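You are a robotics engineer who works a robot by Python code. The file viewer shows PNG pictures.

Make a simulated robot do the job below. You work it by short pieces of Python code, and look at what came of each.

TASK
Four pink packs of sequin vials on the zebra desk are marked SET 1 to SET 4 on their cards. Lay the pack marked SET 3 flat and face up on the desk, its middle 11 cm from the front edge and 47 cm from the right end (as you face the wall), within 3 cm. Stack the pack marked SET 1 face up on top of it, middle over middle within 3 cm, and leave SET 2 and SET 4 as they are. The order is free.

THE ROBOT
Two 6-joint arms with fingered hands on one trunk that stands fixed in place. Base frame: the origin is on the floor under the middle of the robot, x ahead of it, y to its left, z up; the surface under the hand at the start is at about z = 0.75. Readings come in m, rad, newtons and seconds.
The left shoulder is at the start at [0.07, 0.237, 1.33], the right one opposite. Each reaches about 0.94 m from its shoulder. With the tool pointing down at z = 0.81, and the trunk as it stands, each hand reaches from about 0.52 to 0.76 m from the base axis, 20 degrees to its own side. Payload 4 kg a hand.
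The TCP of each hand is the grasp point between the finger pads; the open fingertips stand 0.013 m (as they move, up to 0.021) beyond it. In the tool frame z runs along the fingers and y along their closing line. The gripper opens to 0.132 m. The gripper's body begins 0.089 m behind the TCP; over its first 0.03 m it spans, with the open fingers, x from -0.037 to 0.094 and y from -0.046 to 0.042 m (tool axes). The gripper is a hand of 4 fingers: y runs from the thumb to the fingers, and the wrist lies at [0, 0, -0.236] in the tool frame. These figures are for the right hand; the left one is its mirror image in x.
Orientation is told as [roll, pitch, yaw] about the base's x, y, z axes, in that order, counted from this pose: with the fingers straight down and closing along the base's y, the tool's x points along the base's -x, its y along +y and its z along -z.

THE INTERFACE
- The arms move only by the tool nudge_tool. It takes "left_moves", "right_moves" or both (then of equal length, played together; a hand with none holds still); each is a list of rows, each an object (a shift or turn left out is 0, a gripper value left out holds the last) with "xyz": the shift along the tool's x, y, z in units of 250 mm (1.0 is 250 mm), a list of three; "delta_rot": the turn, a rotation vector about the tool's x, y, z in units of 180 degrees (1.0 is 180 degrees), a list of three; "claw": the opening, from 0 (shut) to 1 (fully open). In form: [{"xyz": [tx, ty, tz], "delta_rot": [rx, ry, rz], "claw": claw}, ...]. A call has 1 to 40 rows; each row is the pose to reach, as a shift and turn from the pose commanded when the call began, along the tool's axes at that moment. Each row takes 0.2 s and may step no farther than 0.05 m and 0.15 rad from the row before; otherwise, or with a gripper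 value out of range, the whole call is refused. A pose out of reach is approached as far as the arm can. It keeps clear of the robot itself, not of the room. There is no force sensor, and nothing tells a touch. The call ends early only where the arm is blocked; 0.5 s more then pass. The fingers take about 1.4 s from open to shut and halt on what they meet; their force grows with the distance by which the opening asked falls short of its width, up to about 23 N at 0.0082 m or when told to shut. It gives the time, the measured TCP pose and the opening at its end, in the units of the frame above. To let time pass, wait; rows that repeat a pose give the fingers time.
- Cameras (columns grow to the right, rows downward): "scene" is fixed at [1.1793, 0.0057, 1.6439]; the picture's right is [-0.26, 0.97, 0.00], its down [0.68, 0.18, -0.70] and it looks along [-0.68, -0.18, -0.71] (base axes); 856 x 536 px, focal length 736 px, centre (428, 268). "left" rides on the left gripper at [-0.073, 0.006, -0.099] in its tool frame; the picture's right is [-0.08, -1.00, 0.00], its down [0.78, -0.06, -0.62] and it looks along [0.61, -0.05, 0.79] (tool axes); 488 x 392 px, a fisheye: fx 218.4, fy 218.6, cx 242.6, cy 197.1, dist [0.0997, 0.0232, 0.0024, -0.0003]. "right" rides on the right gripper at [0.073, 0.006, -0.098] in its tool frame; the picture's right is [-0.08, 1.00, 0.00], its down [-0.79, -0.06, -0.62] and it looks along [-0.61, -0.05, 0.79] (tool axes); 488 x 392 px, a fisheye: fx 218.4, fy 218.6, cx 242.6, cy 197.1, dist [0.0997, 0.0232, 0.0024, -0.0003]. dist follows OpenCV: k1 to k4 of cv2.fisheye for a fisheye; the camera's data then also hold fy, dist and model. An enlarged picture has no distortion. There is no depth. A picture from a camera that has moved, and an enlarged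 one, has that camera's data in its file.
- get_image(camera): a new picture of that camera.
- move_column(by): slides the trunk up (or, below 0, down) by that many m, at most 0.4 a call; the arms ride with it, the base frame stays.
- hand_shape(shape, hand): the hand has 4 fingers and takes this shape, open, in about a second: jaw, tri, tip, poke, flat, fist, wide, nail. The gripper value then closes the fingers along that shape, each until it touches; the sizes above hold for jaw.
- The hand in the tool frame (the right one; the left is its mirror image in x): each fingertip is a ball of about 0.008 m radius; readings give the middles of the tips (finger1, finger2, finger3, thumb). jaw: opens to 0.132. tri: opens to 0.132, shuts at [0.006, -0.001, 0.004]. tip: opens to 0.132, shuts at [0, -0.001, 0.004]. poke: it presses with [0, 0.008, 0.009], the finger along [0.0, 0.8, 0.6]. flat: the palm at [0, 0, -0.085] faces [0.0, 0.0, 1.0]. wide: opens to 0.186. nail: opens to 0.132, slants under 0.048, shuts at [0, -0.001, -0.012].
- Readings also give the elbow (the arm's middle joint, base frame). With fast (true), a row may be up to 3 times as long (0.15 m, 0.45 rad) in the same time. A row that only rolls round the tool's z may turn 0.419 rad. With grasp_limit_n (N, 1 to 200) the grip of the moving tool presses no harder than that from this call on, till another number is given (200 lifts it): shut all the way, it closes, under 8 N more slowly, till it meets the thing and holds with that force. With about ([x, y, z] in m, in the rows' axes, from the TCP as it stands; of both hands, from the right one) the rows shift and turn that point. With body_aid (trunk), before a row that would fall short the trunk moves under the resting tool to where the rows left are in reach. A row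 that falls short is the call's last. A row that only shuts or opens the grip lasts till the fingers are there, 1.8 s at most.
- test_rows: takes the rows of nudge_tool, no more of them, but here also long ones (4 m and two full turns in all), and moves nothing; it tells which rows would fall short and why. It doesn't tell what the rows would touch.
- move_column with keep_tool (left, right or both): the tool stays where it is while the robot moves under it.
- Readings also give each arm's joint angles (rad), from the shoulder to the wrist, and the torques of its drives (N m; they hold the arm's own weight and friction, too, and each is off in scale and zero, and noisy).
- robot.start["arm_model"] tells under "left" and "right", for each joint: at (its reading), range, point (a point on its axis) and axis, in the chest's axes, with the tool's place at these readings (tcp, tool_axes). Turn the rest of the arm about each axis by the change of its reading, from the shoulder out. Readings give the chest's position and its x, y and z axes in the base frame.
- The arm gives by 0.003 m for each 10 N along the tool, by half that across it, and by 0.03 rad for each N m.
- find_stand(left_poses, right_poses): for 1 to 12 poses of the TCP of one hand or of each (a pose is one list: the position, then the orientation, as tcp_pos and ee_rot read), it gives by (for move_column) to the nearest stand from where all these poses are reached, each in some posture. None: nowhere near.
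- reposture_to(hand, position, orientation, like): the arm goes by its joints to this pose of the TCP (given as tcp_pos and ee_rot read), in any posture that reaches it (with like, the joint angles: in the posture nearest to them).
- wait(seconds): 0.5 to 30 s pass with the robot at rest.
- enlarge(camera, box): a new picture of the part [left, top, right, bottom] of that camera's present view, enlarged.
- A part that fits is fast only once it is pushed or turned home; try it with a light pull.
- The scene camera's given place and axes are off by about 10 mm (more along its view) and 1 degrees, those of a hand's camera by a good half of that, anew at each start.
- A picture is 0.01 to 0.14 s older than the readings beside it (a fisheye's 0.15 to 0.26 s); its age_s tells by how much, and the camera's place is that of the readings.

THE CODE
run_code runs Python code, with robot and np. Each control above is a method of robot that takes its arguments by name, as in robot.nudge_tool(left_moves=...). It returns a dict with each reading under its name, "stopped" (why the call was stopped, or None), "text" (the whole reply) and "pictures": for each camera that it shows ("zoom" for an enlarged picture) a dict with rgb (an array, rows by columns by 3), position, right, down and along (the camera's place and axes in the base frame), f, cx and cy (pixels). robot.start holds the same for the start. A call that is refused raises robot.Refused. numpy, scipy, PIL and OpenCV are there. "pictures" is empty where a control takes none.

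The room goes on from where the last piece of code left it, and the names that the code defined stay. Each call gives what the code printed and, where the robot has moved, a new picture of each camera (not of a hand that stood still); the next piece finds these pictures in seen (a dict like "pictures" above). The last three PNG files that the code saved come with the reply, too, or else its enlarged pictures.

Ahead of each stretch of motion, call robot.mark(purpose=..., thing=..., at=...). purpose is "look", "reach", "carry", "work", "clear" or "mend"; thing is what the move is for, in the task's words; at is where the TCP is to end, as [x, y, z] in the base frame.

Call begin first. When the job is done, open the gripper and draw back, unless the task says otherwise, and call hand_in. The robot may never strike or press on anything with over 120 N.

Request:
begin()

```text
The code runs in /workdir/runs/start0.
clock: 0.0
left_tcp_pos: [0.6988, 0.2369, 0.9619]
left_ee_rot: [0.001, -0.001, 0.0]
left_finger_gap: 0.1318
left_shape: jaw
left_fingertips: [[-0.0229, 0.0736, 0.0048], [0.0007, 0.0741, 0.0049], [0.0233, 0.0739, 0.005], [-0.0001, -0.076, 0.0044]]
left_joint angles: [0.869, 0.0, 0.0, 1.016, 0.0, -1.885, 1.571]
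left_joint torques: [31.58, -0.18, -1.32, 5.18, -0.11, -0.03, -0.13]
left_elbow: [0.3645, 0.2377, 1.1241]
right_tcp_pos: [0.3946, -0.4736, 0.9542]
right_ee_rot: [-0.002, 0.0, -0.001]
right_finger_gap: 0.1318
right_shape: jaw
right_fingertips: [[0.0233, 0.0741, 0.0053], [0.0004, 0.0741, 0.0051], [-0.0227, 0.0748, 0.0047], [0.0004, -0.075, 0.0039]]
right_joint angles: [-0.337, 1.471, 0.0, 2.019, -1.808, 1.311, 2.033]
right_joint torques: [7.9, 15.5, -0.22, 2.15, -0.16, -0.1, 0.04]
right_elbow: [0.0899, -0.5947, 1.2869]
trunk travel left (down, up): [-0.813, 0.127]
chest position: [0.0006, -0.0004, 1.3297]
chest axes: [[1.0, 0.0001, -0.0003], [-0.0001, 1.0, 0.0001], [0.0003, -0.0001, 1.0]]
at 0 s; pictures: scene, right, left
```

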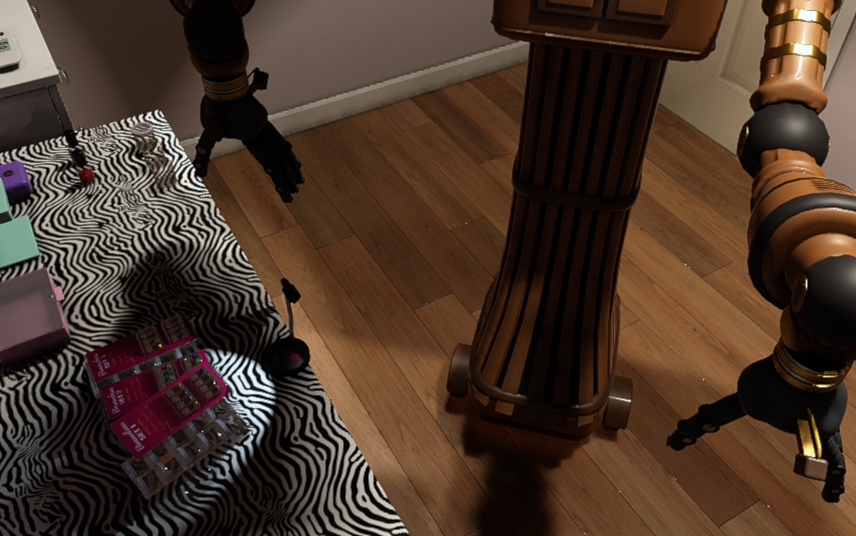

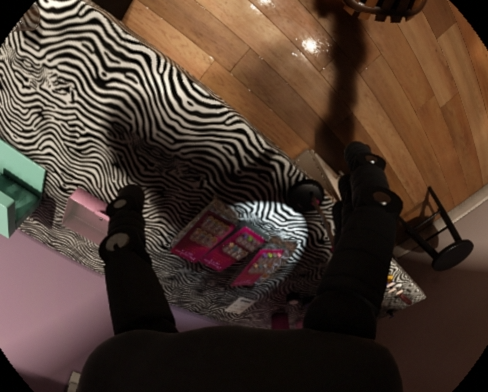

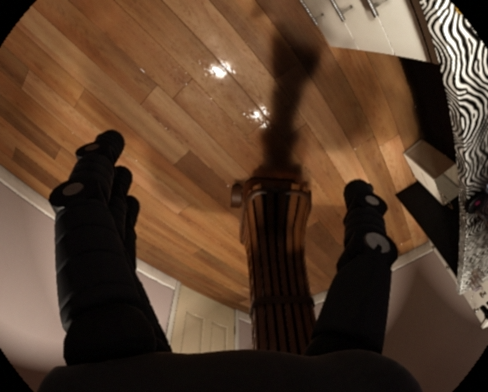

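```python
import numpy as np, cv2
from PIL import Image
print(robot.start.keys())
for k,p in robot.start['pictures'].items():
    print(k,{a:(b if a!='rgb' else b.shape) for a,b in p.items()})
r=robot.enlarge(camera='scene',box=[60,300,280,510])
Image.fromarray(r['pictures']['zoom']['rgb']).save('z1.png')
print({a:(b if a!='rgb' else b.shape) for a,b in r['pictures']['zoom'].items()})
r=robot.enlarge(camera='right',box=[150,170,330,320])
Image.fromarray(r['pictures']['zoom']['rgb']).save('z2.png')
print({a:(b if a!='rgb' else b.shape) for a,b in r['pictures']['zoom'].items()})
print(robot.start['arm_model'])
```

```text
dict_keys(['stopped', 'text', 'clock', 'left_tcp_pos', 'left_ee_rot', 'left_finger_gap', 'left_shape', 'left_fingertips', 'left_joint angles', 'left_joint torques', 'left_elbow', 'right_tcp_pos', 'right_ee_rot', 'right_finger_gap', 'right_shape', 'right_fingertips', 'right_joint angles', 'right_joint torques', 'right_elbow', 'trunk travel left (down, up)', 'chest position', 'chest axes', 'pictures', 'arm_model'])
scene {'position': array([1.1793, 0.0057, 1.6439]), 'right': array([-0.2608,  0.9654,  0.    ]), 'down': array([ 0.6846,  0.1849, -0.705 ]), 'along': array([-0.6806, -0.1839, -0.7092]), 'f': 736.3, 'cx': 428.0, 'cy': 268.0, 'age_s': 0.045, 'rgb': (536, 856, 3)}
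right {'position': array([ 0.3206, -0.47  ,  1.0533]), 'right': array([7.68e-02, 9.97e-01, 6.00e-04]), 'down': array([ 0.7841, -0.0608,  0.6177]), 'along': array([ 0.6159, -0.047 , -0.7865]), 'f': 218.4, 'cx': 242.6, 'cy': 197.1, 'fy': 218.6, 'dist': array([ 0.0997,  0.0232,  0.0024, -0.0003]), 'model': 'fisheye', 'age_s': 0.205, 'rgb': (392, 488, 3)}
left {'position': array([0.7735, 0.2429, 1.0589]), 'right': array([ 7.780e-02, -9.969e-01,  5.000e-04]), 'down': array([-0.7846, -0.0609,  0.617 ]), 'along': array([-0.615 , -0.0484, -0.787 ]), 'f': 218.4, 'cx': 242.6, 'cy': 197.1, 'fy': 218.6, 'dist': array([ 0.0997,  0.0232,  0.0024, -0.0003]), 'model': 'fisheye', 'age_s': 0.219, 'rgb': (392, 488, 3)}
{'position': array([1.1793, 0.0057, 1.6439]), 'right': array([-0.2608,  0.9654,  0.    ]), 'down': array([ 0.6846,  0.1849, -0.705 ]), 'along': array([-0.6806, -0.1839, -0.7092]), 'f': 1879.4, 'cx': 1086.5, 'cy': -81.7, 'age_s': 0.045, 'rgb': (536, 856, 3)}
{'position': array([ 0.3206, -0.47  ,  1.0533]), 'right': array([7.68e-02, 9.97e-01, 6.00e-04]), 'down': array([ 0.7841, -0.0608,  0.6177]), 'along': array([ 0.6159, -0.047 , -0.7865]), 'f': 526.8, 'cx': 251.5, 'cy': 111.1, 'age_s': 0.205, 'rgb': (488, 488, 3)}
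{'left': {'at': [0.86917, 0.00035, 0.0, 1.01491, 0.00035, -1.88426, 1.57132], 'range': [[-1.15192, 2.96706], [-0.40143, 2.56563], [0.0, 0.0], [0.03491, 2.51327], [-2.86234, 2.86234], [-2.00713, 2.00713], [-3.00197, 3.00197]], 'point': [[0.0696, 0.1639, 0.0003], [0.0696, 0.2368, 0.0003], [0.1517, 0.2369, -0.0691], [0.3636, 0.2369, -0.2071], [0.4772, 0.2369, -0.2031], [0.6982, 0.237, -0.1314], [0.6982, 0.237, -0.1864]], 'axis': [[0.0, -1.0, 0.0001], [0.6451, 0.0001, 0.7641], [0.0, 0.0, 0.0], [0.0002, -1.0, -0.0001], [-0.9512, -0.0002, -0.3086], [0.0001, -1.0, 0.0002], [-0.0003, 0.0002, 1.0]], 'slides': [False, False, False, False, False, False, False], 'tcp': [0.6982, 0.2369, -0.3677], 'tool_axes': [[-1.0, -0.0007, -0.0003], [-0.0007, 1.0, -0.0002], [0.0003, -0.0002, -1.0]]}, 'right': {'at': [-0.33615, 1.47149, 0.0, 2.019, -1.80799, 1.31109, 2.03278], 'range': [[-1.15192, 2.96706], [-0.40143, 2.56563], [0.0, 0.0], [0.03491, 2.51327], [-2.86234, 2.86234], [-2.00713, 2.00713], [-3.00197, 3.00197]], 'point': [[0.0696, -0.1637, 0.0003], [0.0696, -0.2366, 0.0003], [0.0661, -0.3436, -0.0098], [0.0874, -0.5933, -0.0435], [0.1938, -0.5742, -0.0787], [0.3948, -0.474, -0.1383], [0.3948, -0.474, -0.1933]], 'axis': [[0.0, -1.0, 0.0001], [-0.9441, 0.0, 0.3296], [0.0, 0.0, 0.0], [0.328, -0.099, 0.9395], [0.865, 0.4311, -0.2566], [-0.446, 0.895, 0.0], [0.0001, 0.0001, -1.0]], 'slides': [False, False, False, False, False, False, False], 'tcp': [0.3948, -0.474, -0.3746], 'tool_axes': [[-1.0, -0.0003, -0.0001], [-0.0003, 1.0, 0.0001], [0.0001, 0.0001, -1.0]]}}
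at 0 s; pictures: z1.png, z2.png
```

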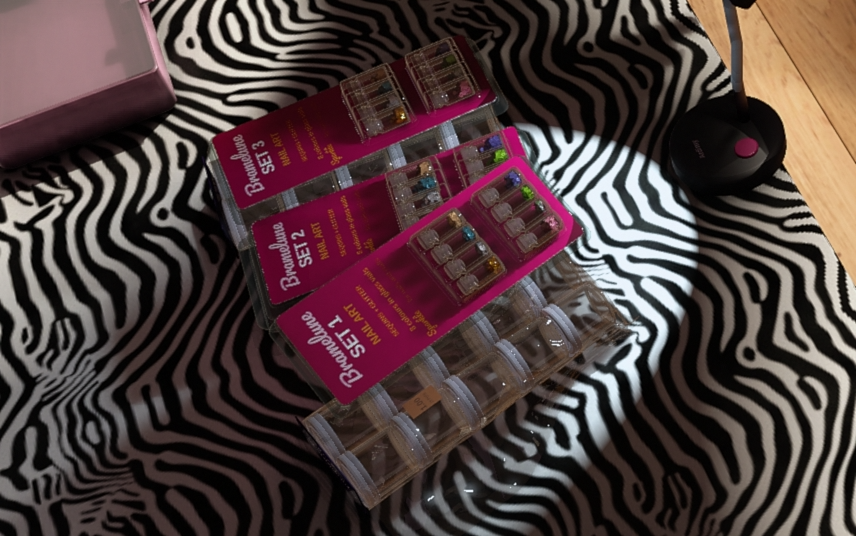

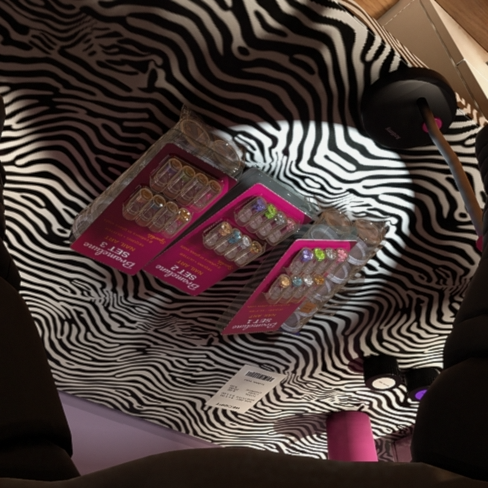

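```python
def Z(cam,box,name,scale=1,gamma=1.0):
    r=robot.enlarge(camera=cam,box=box)
    p=r['pictures']['zoom']
    im=p['rgb']
    if gamma!=1: im=(255*(im/255.)**gamma).astype(np.uint8)
    if scale!=1: im=cv2.resize(im,None,fx=scale,fy=scale,interpolation=cv2.INTER_CUBIC)
    Image.fromarray(im).save(name)
    return p
zs1=Z('scene',[75,305,215,395],'z1.png',1.5,0.6)
zs2=Z('scene',[90,350,250,480],'z2.png',1.5,0.6)
zr1=Z('right',[160,190,300,300],'z3.png',2,0.6)
```

```text
at 0 s; pictures: z1.png, z2.png, z3.png
```

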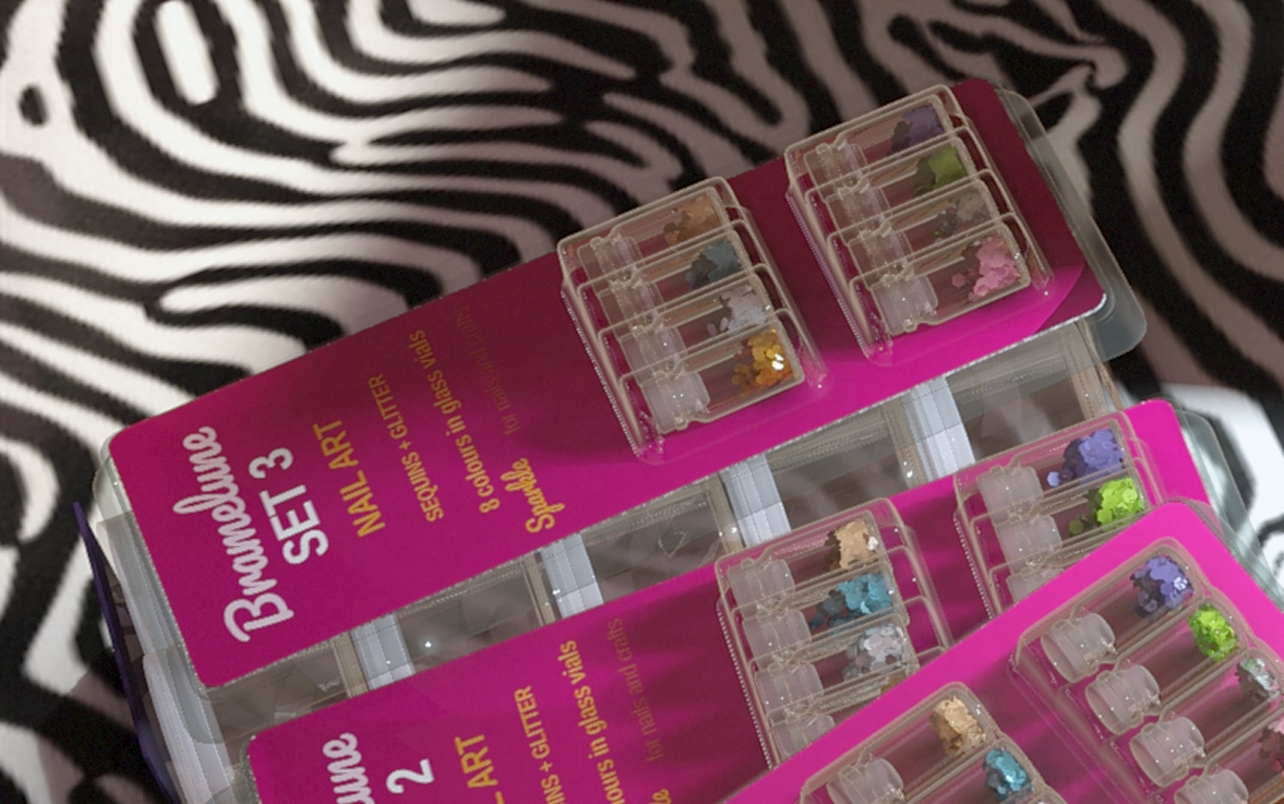

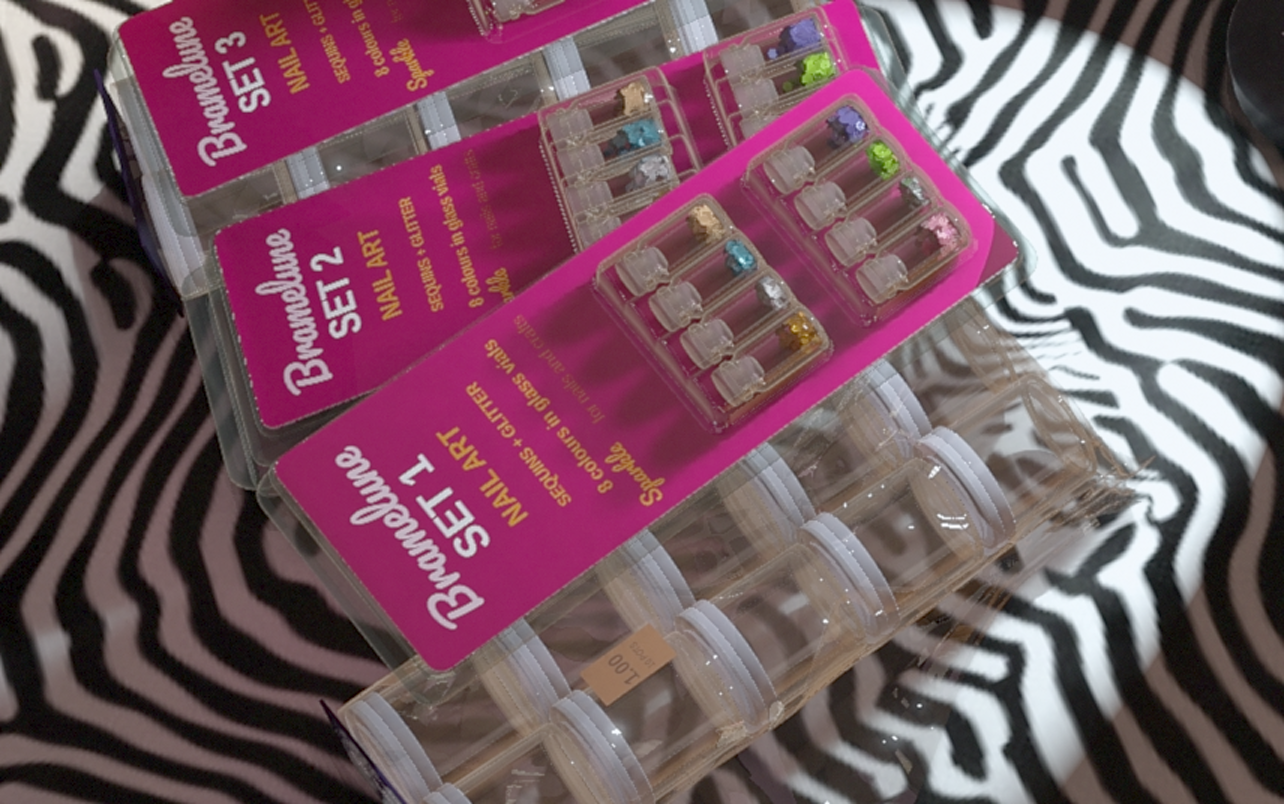

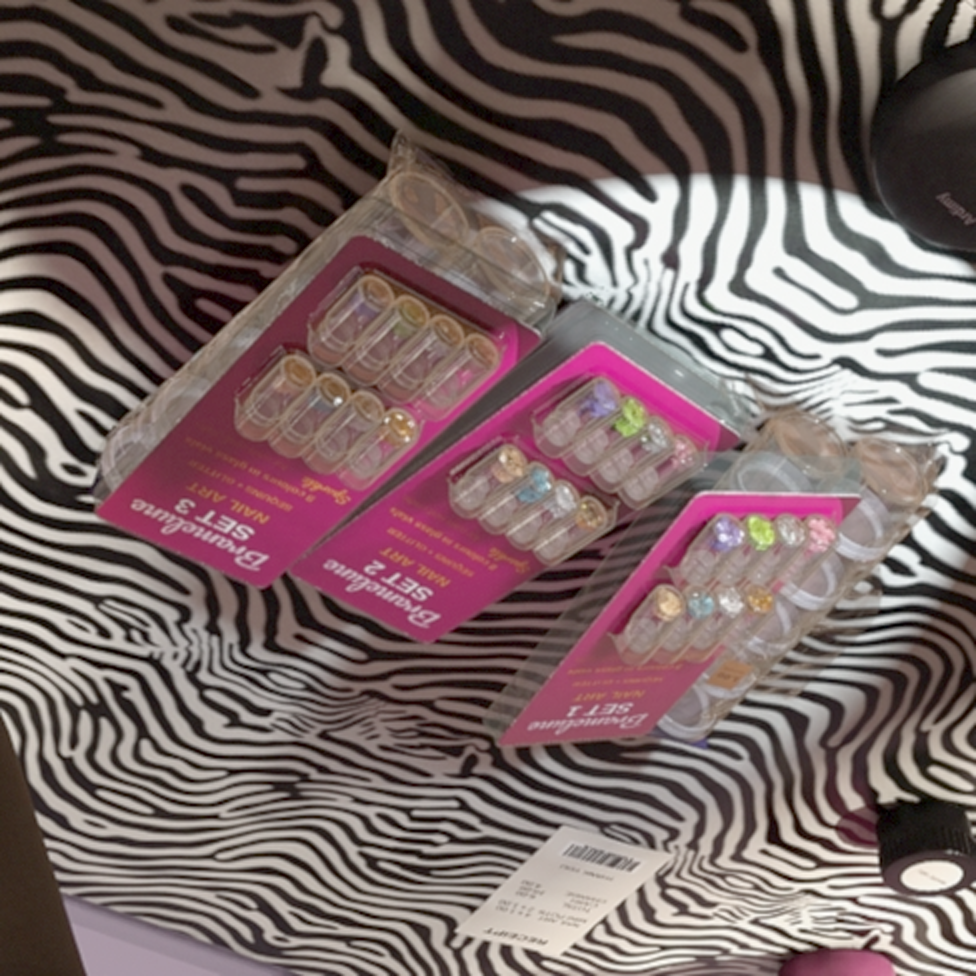

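```python
def ray(p,u,v):
    if p.get('model')=='fisheye':
        K=np.array([[p['f'],0,p['cx']],[0,p['fy'],p['cy']],[0,0,1.]])
        xd=(u-p['cx'])/p['f']; yd=(v-p['cy'])/p['fy']; td=np.hypot(xd,yd); k=p['dist']; t=td
        for _ in range(30):
            f=t*(1+k[0]*t**2+k[1]*t**4+k[2]*t**6+k[3]*t**8)-td
            df=1+3*k[0]*t**2+5*k[1]*t**4+7*k[2]*t**6+9*k[3]*t**8
            t-=f/df
        s=np.sin(t)/max(td,1e-12)
        d=np.array(p['right'])*xd*s+np.array(p['down'])*yd*s+np.array(p['along'])*np.cos(t)
    else:
        d=np.array(p['right'])*(u-p['cx'])/p['f']+np.array(p['down'])*(v-p['cy'])/p['f']+np.array(p['along'])
    return np.array(p['position']),d/np.linalg.norm(d)
def onz(p,u,v,z):
    o,d=ray(p,u,v); return o+d*(z-o[2])/d[2]
def proj(p,X):
    X=np.atleast_2d(X)-np.array(p['position'])
    x=X@np.array(p['right']);y=X@np.array(p['down']);z=X@np.array(p['along'])
    if p.get('model')=='fisheye':
        r=np.hypot(x,y);t=np.arctan2(r,z);k=p['dist']
        td=t*(1+k[0]*t**2+k[1]*t**4+k[2]*t**6+k[3]*t**8)
        return np.c_[p['cx']+p['f']*td*x/np.maximum(r,1e-12),p['cy']+p['fy']*td*y/np.maximum(r,1e-12)]
    return np.c_[p['cx']+p['f']*x/z,p['cy']+p['f']*y/z]
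def tri(*rs):
    A=np.zeros((3,3));b=np.zeros(3)
    for o,d in rs:
        M=np.eye(3)-np.outer(d,d);A+=M;b+=M@o
    X=np.linalg.solve(A,b)
    return X,[np.linalg.norm(np.cross(X-o,d)) for o,d in rs]
np.set_printoptions(precision=4,suppress=True,linewidth=150)
S0=robot.start['pictures']['scene'];R0=robot.start['pictures']['right'];L0=robot.start['pictures']['left']
pts={'3_topL':((zs1,104,437,1.5),(zr1,92,511,2)),
'3_topR':((zs1,203,693,1.5),(zr1,264,591,2)),
'3_botL':((zs1,985,72,1.5),(zr1,357,232,2)),
'3_botR':((zs1,1111,306,1.5),(zr1,545,333,2)),
'2_topL':((zs2,211,231,1.5),(zr1,288,572,2)),
'2_topR':((zs2,266,433,1.5),(zr1,432,644,2)),
'2_botL':((zs1,1168,395,1.5),(zr1,593,339,2)),
'1_topL':((zs2,268,467,1.5),(zr1,497,747,2)),
'1_topR':((zs2,436,675,1.5),(zr1,641,735,2)),
'1_botL':((zs2,862,62,1.5),(zr1,698,492,2)),
'1_botR':((zs2,1026,256,1.5),(zr1,862,495,2)),
}
P={}
for k,(a,b) in pts.items():
    X,e=tri(ray(a[0],a[1]/a[3],a[2]/a[3]),ray(b[0],b[1]/b[3],b[2]/b[3]))
    P[k]=X;print(k,X,np.round(e,4))
for s in '31':
    print(s,[np.linalg.norm(P[s+a]-P[s+b]) for a,b in [('_topL','_topR'),('_botL','_botR'),('_topL','_botL'),('_topR','_botR')]])
for uv in [(162,110),(0,153),(409,535),(290,330)]:
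    print(uv,onz(S0,*uv,0.75))
for uv in [(122,22),(200,84),(290,158),(425,297),(90,0),(20,230),(100,272)]:
    print(uv,onz(R0,*uv,0.75))
def big(p,name,s=2,g=0.6):
    im=(255*(p['rgb']/255.)**g).astype(np.uint8)
    Image.fromarray(cv2.resize(im,None,fx=s,fy=s,interpolation=cv2.INTER_CUBIC)).save(name)
big(S0,'z1.png');big(R0,'z2.png',3);big(L0,'z3.png',3)
```

```text
3_topL [ 0.6617 -0.6507  0.786 ] [0.0058 0.0058]
3_topR [ 0.7033 -0.6054  0.7879] [0.0051 0.0051]
3_botL [ 0.5525 -0.5487  0.7889] [0.0053 0.0053]
3_botR [ 0.5928 -0.5044  0.788 ] [0.0049 0.0049]
2_topL [ 0.7047 -0.5995  0.7803] [0.0056 0.0056]
2_topR [ 0.7489 -0.558   0.7801] [0.005 0.005]
2_botL [ 0.6027 -0.4914  0.781 ] [0.004 0.004]
1_topL [ 0.7695 -0.5361  0.8067] [0.0044 0.0044]
1_topR [ 0.7961 -0.4871  0.7887] [0.0031 0.0031]
1_botL [ 0.6375 -0.4648  0.8075] [0.0038 0.0038]
1_botR [ 0.6657 -0.4148  0.7889] [0.0029 0.0029]
3 [np.float64(0.06149703351954768), np.float64(0.05991091777744099), np.float64(0.14947526520059382), np.float64(0.14970887263484262)]
1 [np.float64(0.05856692663254115), np.float64(0.06031592301041866), np.float64(0.15007609214537668), np.float64(0.14919098839795333)]
(162, 110) [ 0.0044 -0.9113  0.75  ]
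(0, 153) [ 0.2304 -1.1491  0.75  ]
(409, 535) [ 0.785  -0.1256  0.75  ]
(290, 330) [ 0.5116 -0.4005  0.75  ]
(122, 22) [ 0.2706 -0.6165  0.75  ]
(200, 84) [ 0.3645 -0.5297  0.75  ]
(290, 158) [ 0.4859 -0.4077  0.75  ]
(425, 297) [1.1242 0.2046 0.75  ]
(90, 0) [ 0.2338 -0.653   0.75  ]
(20, 230) [ 0.6248 -1.1018  0.75  ]
(100, 272) [ 0.8015 -0.9221  0.75  ]
at 0 s; pictures: z1.png, z2.png, z3.png
```

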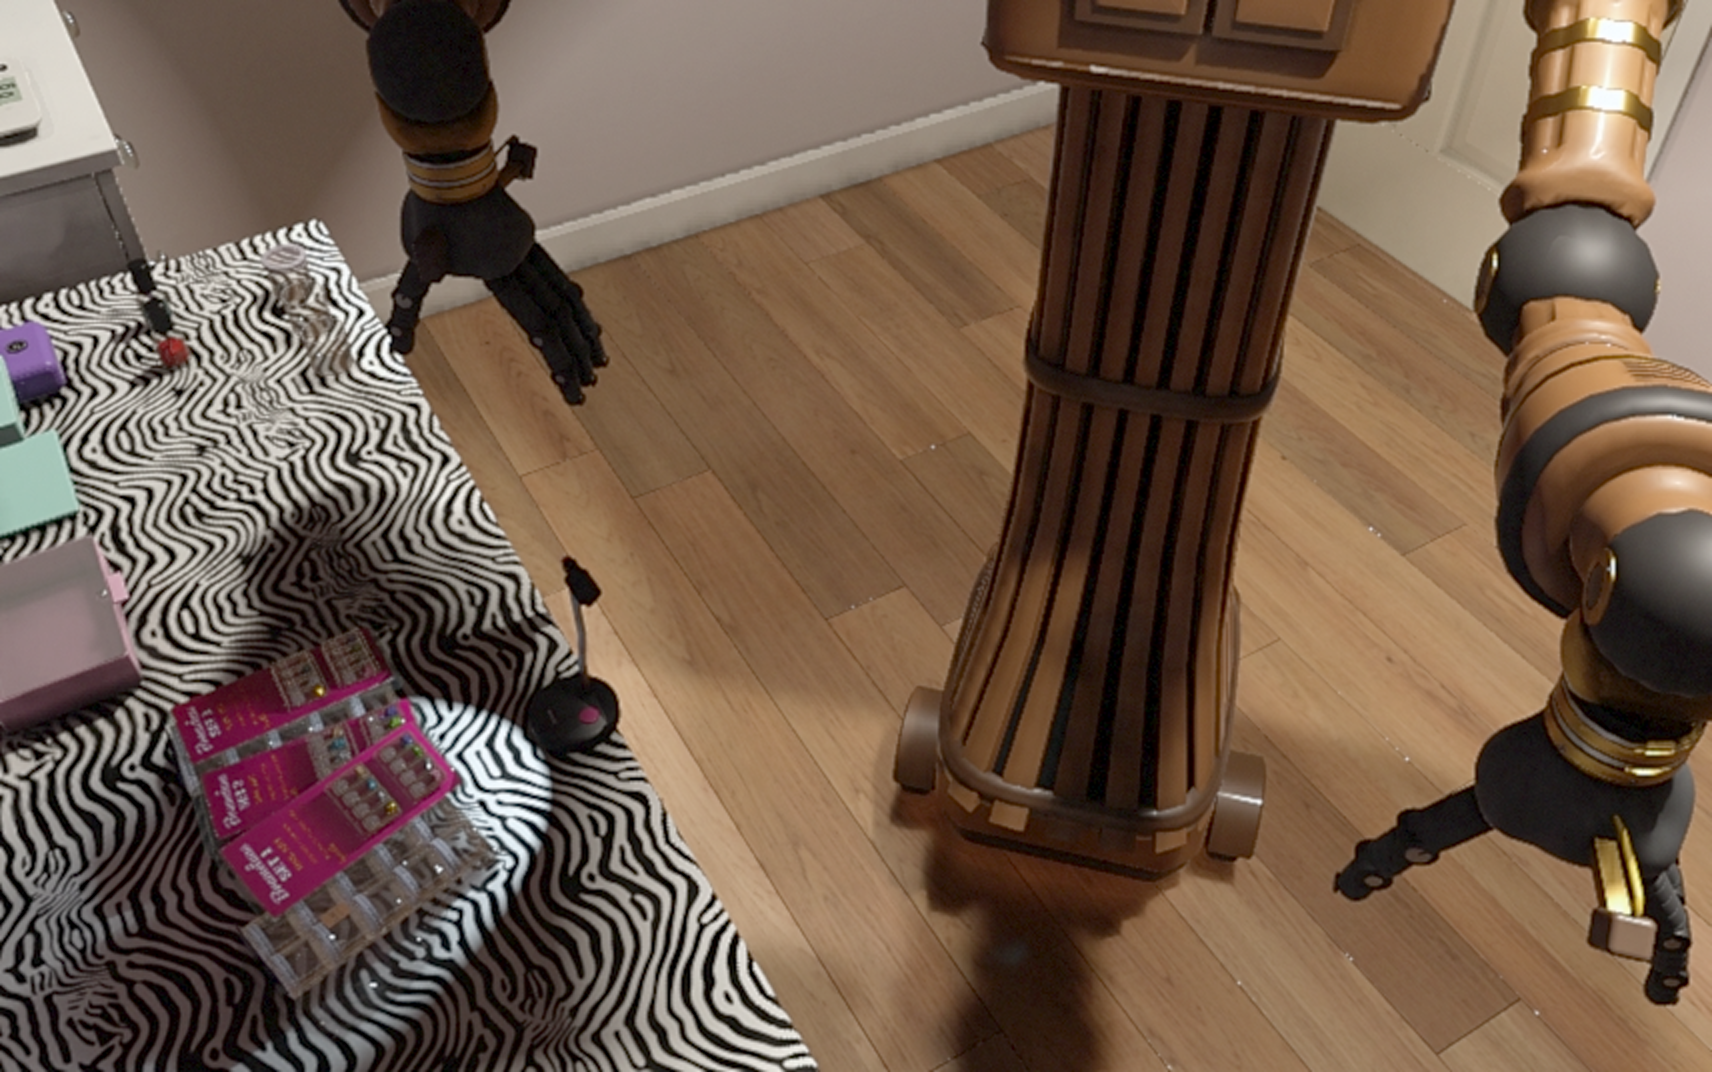

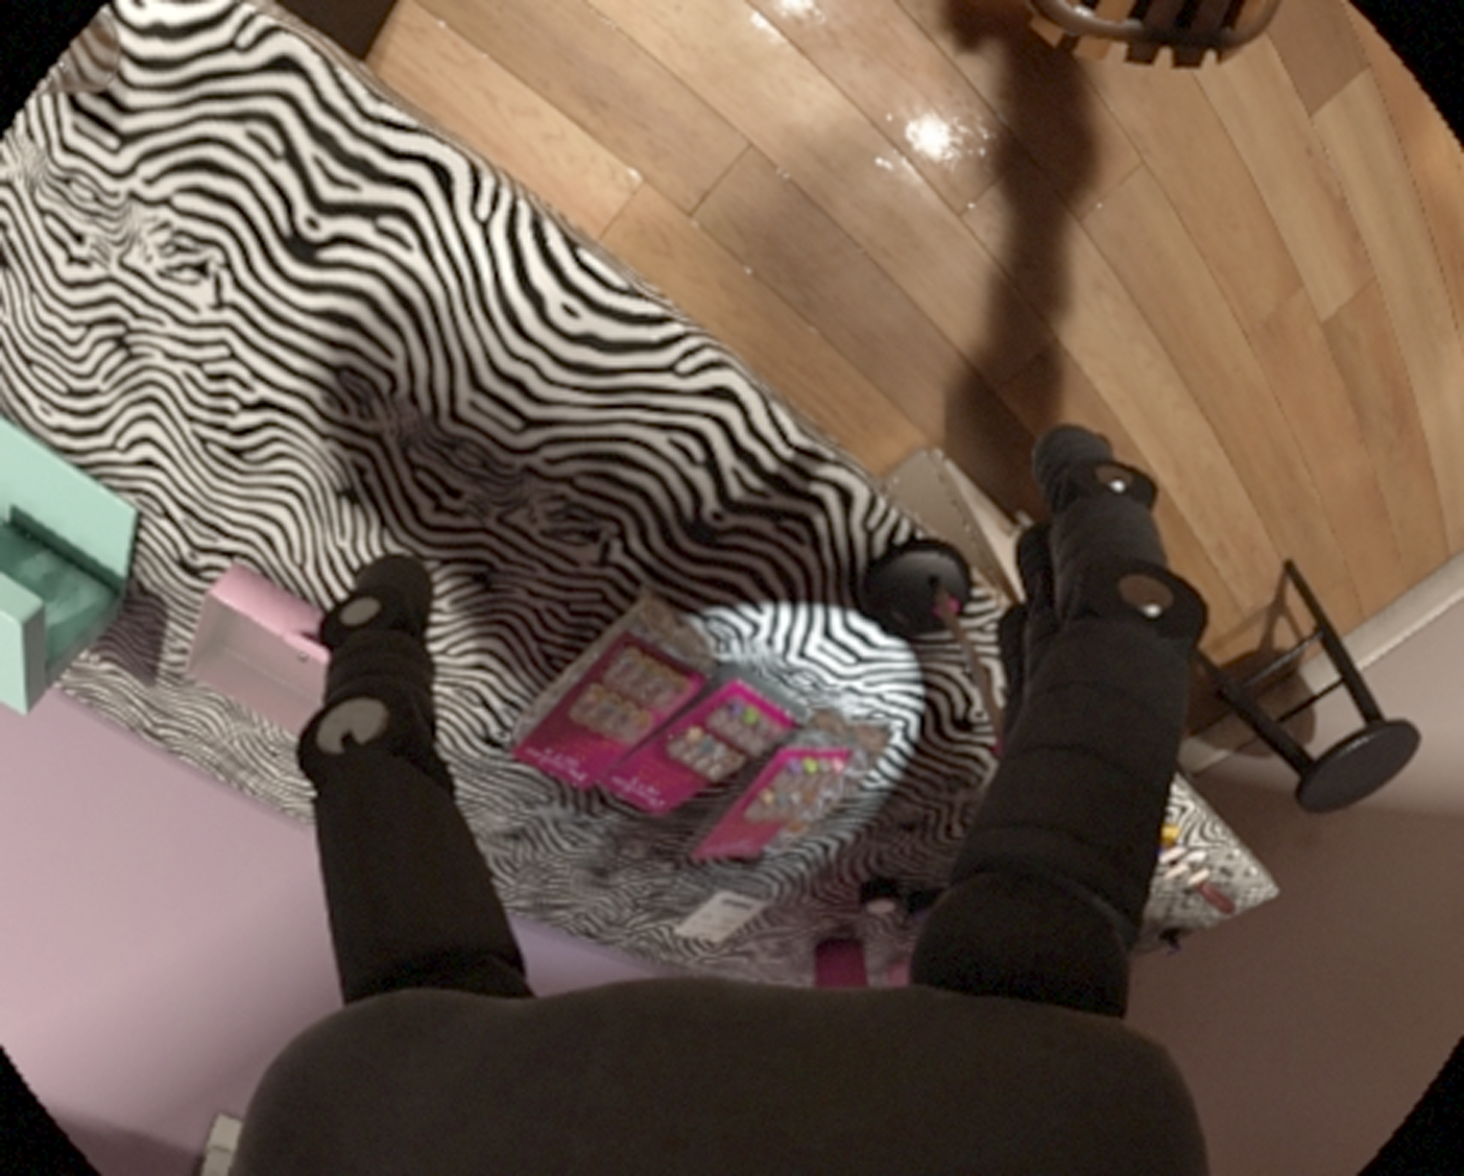

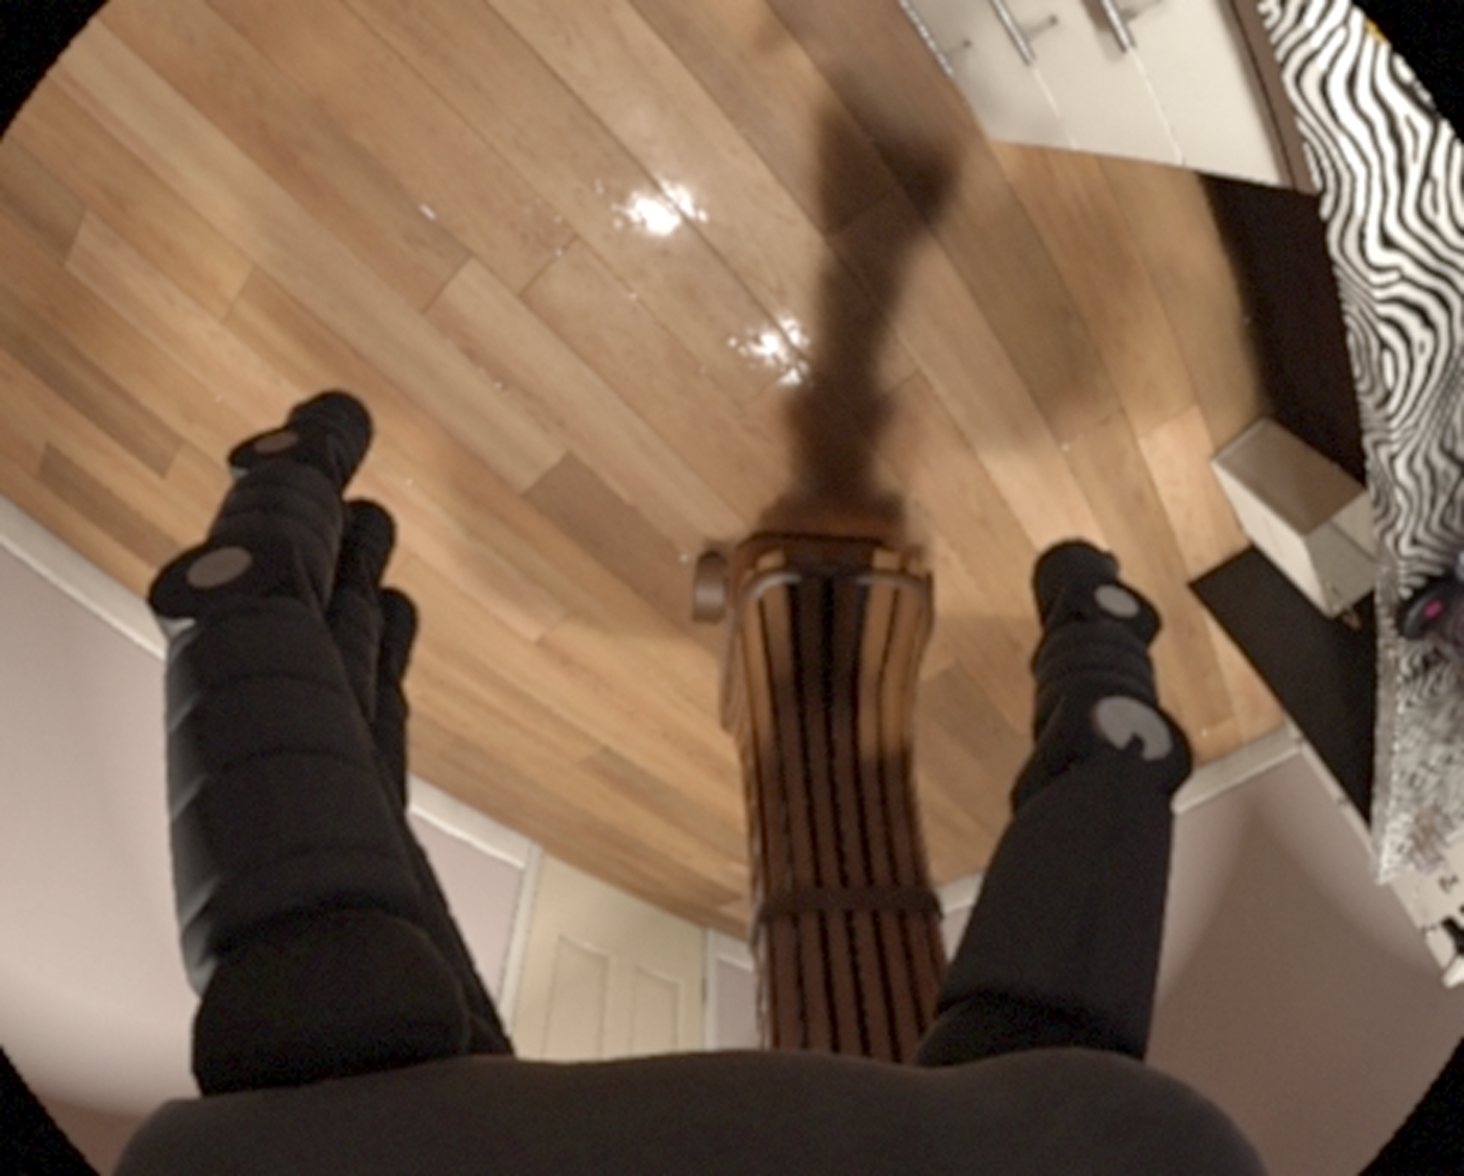

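```python
zs3=Z('scene',[230,265,350,385],'z1.png',1.5,0.6)
zs4=Z('scene',[60,95,220,205],'z2.png',1.5,0.7)
zs5=Z('scene',[175,100,325,210],'z3.png',1.5,0.5)
```

```text
at 0 s; pictures: z1.png, z2.png, z3.png
```

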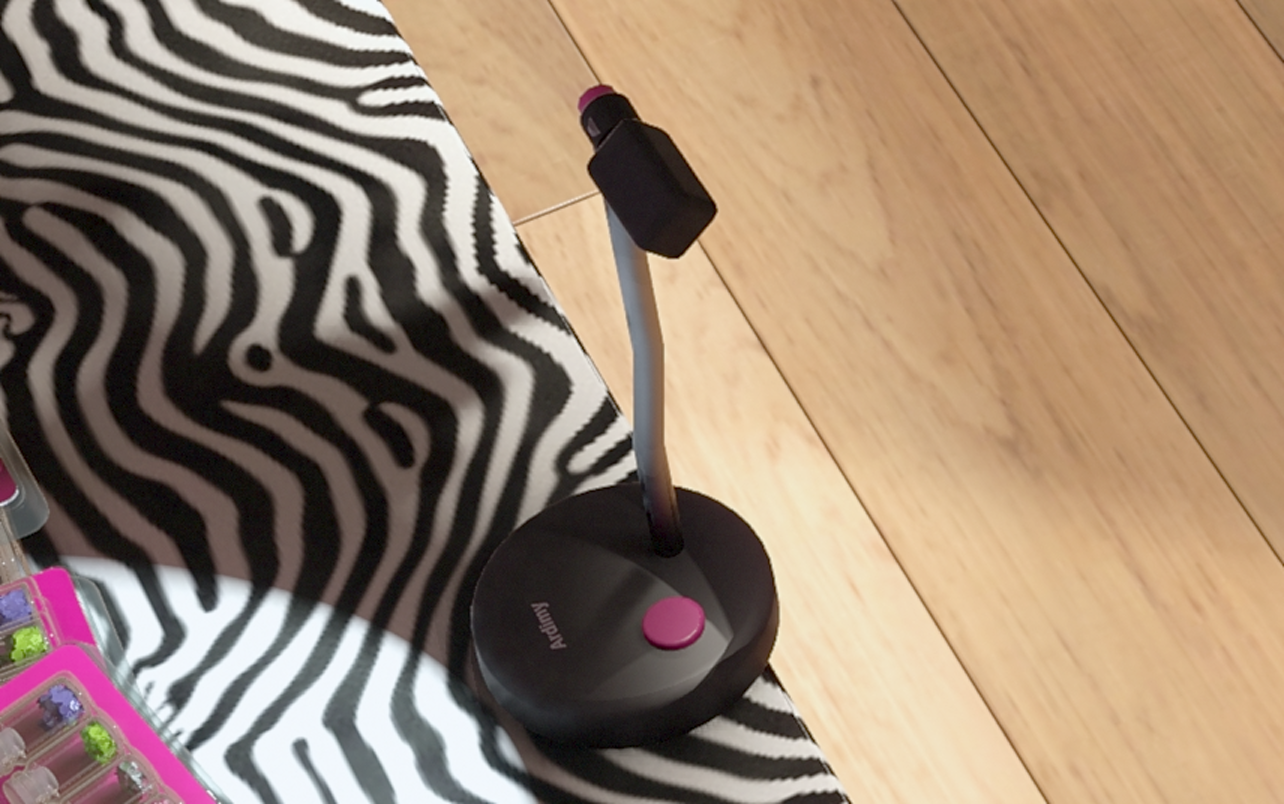

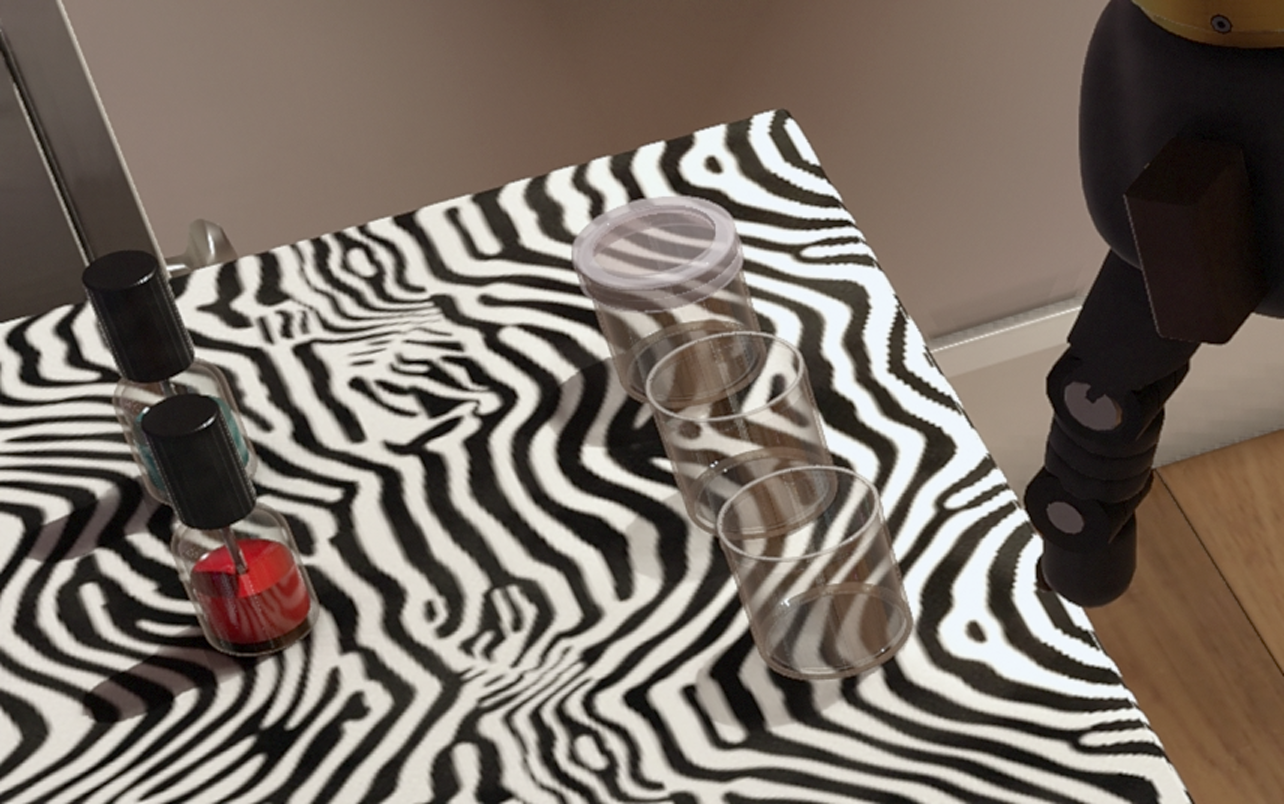

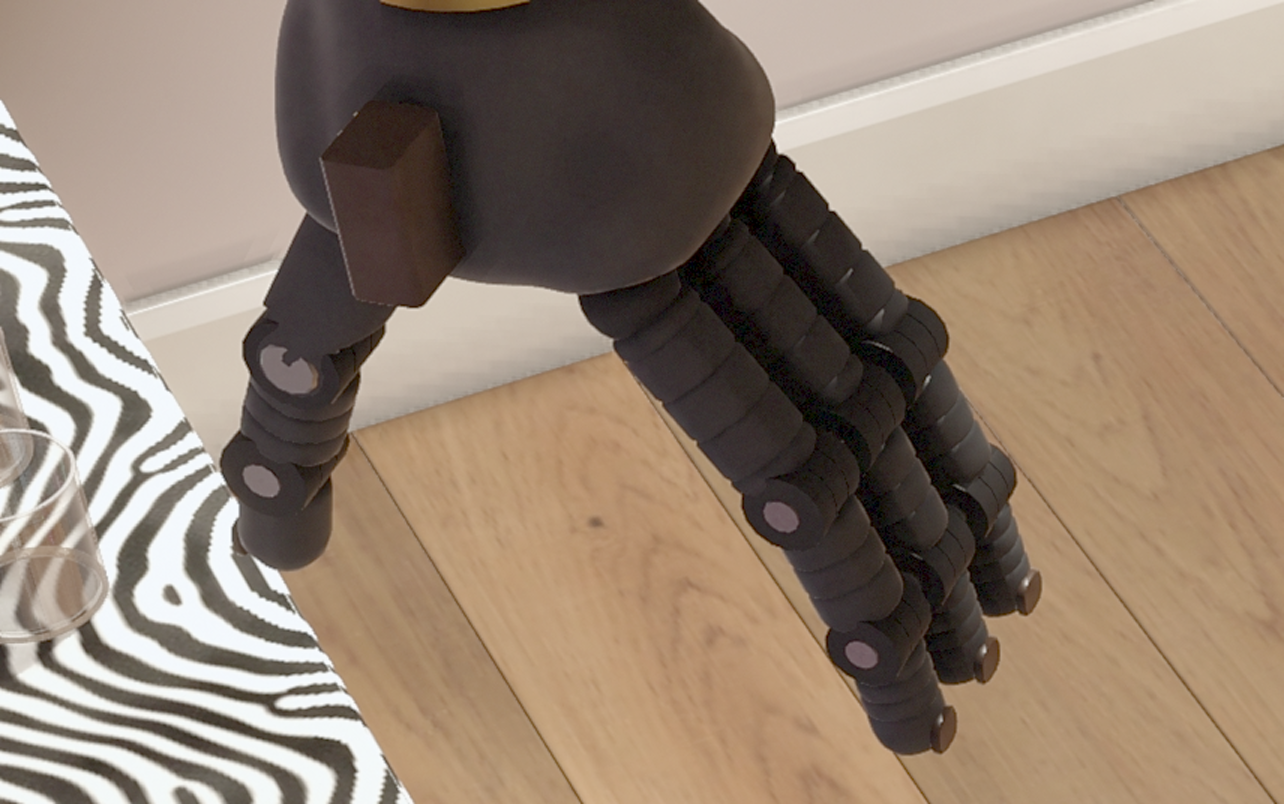

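```python
U=np.array([1,1,0])/2**.5; V=np.array([1,-1,0])/2**.5   # along front edge (to the left), toward wall
def ortho(p,z,u0=-0.7,u1=0.5,v0=0.6,v1=1.2,res=0.001):
    us=np.arange(u1,u0,-res);vs=np.arange(v1,v0,-res)
    uu,vv=np.meshgrid(us,vs)
    X=uu[...,None]*U+vv[...,None]*V+np.array([0,0,z])
    q=proj(p,X.reshape(-1,3)).reshape(*uu.shape,2).astype(np.float32)
    return cv2.remap(p['rgb'],q[...,0]-0.5,q[...,1]-0.5,cv2.INTER_CUBIC)
a=ortho(S0,0.75);b=ortho(R0,0.75)
Image.fromarray((255*(np.vstack([a,b])/255.)**0.6).astype(np.uint8)).save('z1.png')
zr2=Z('right',[270,165,370,285],'z2.png',2,0.5)
zl1=Z('left',[420,170,488,260],'z3.png',2,0.5)
```

```text
at 0 s; pictures: z1.png, z2.png, z3.png
```

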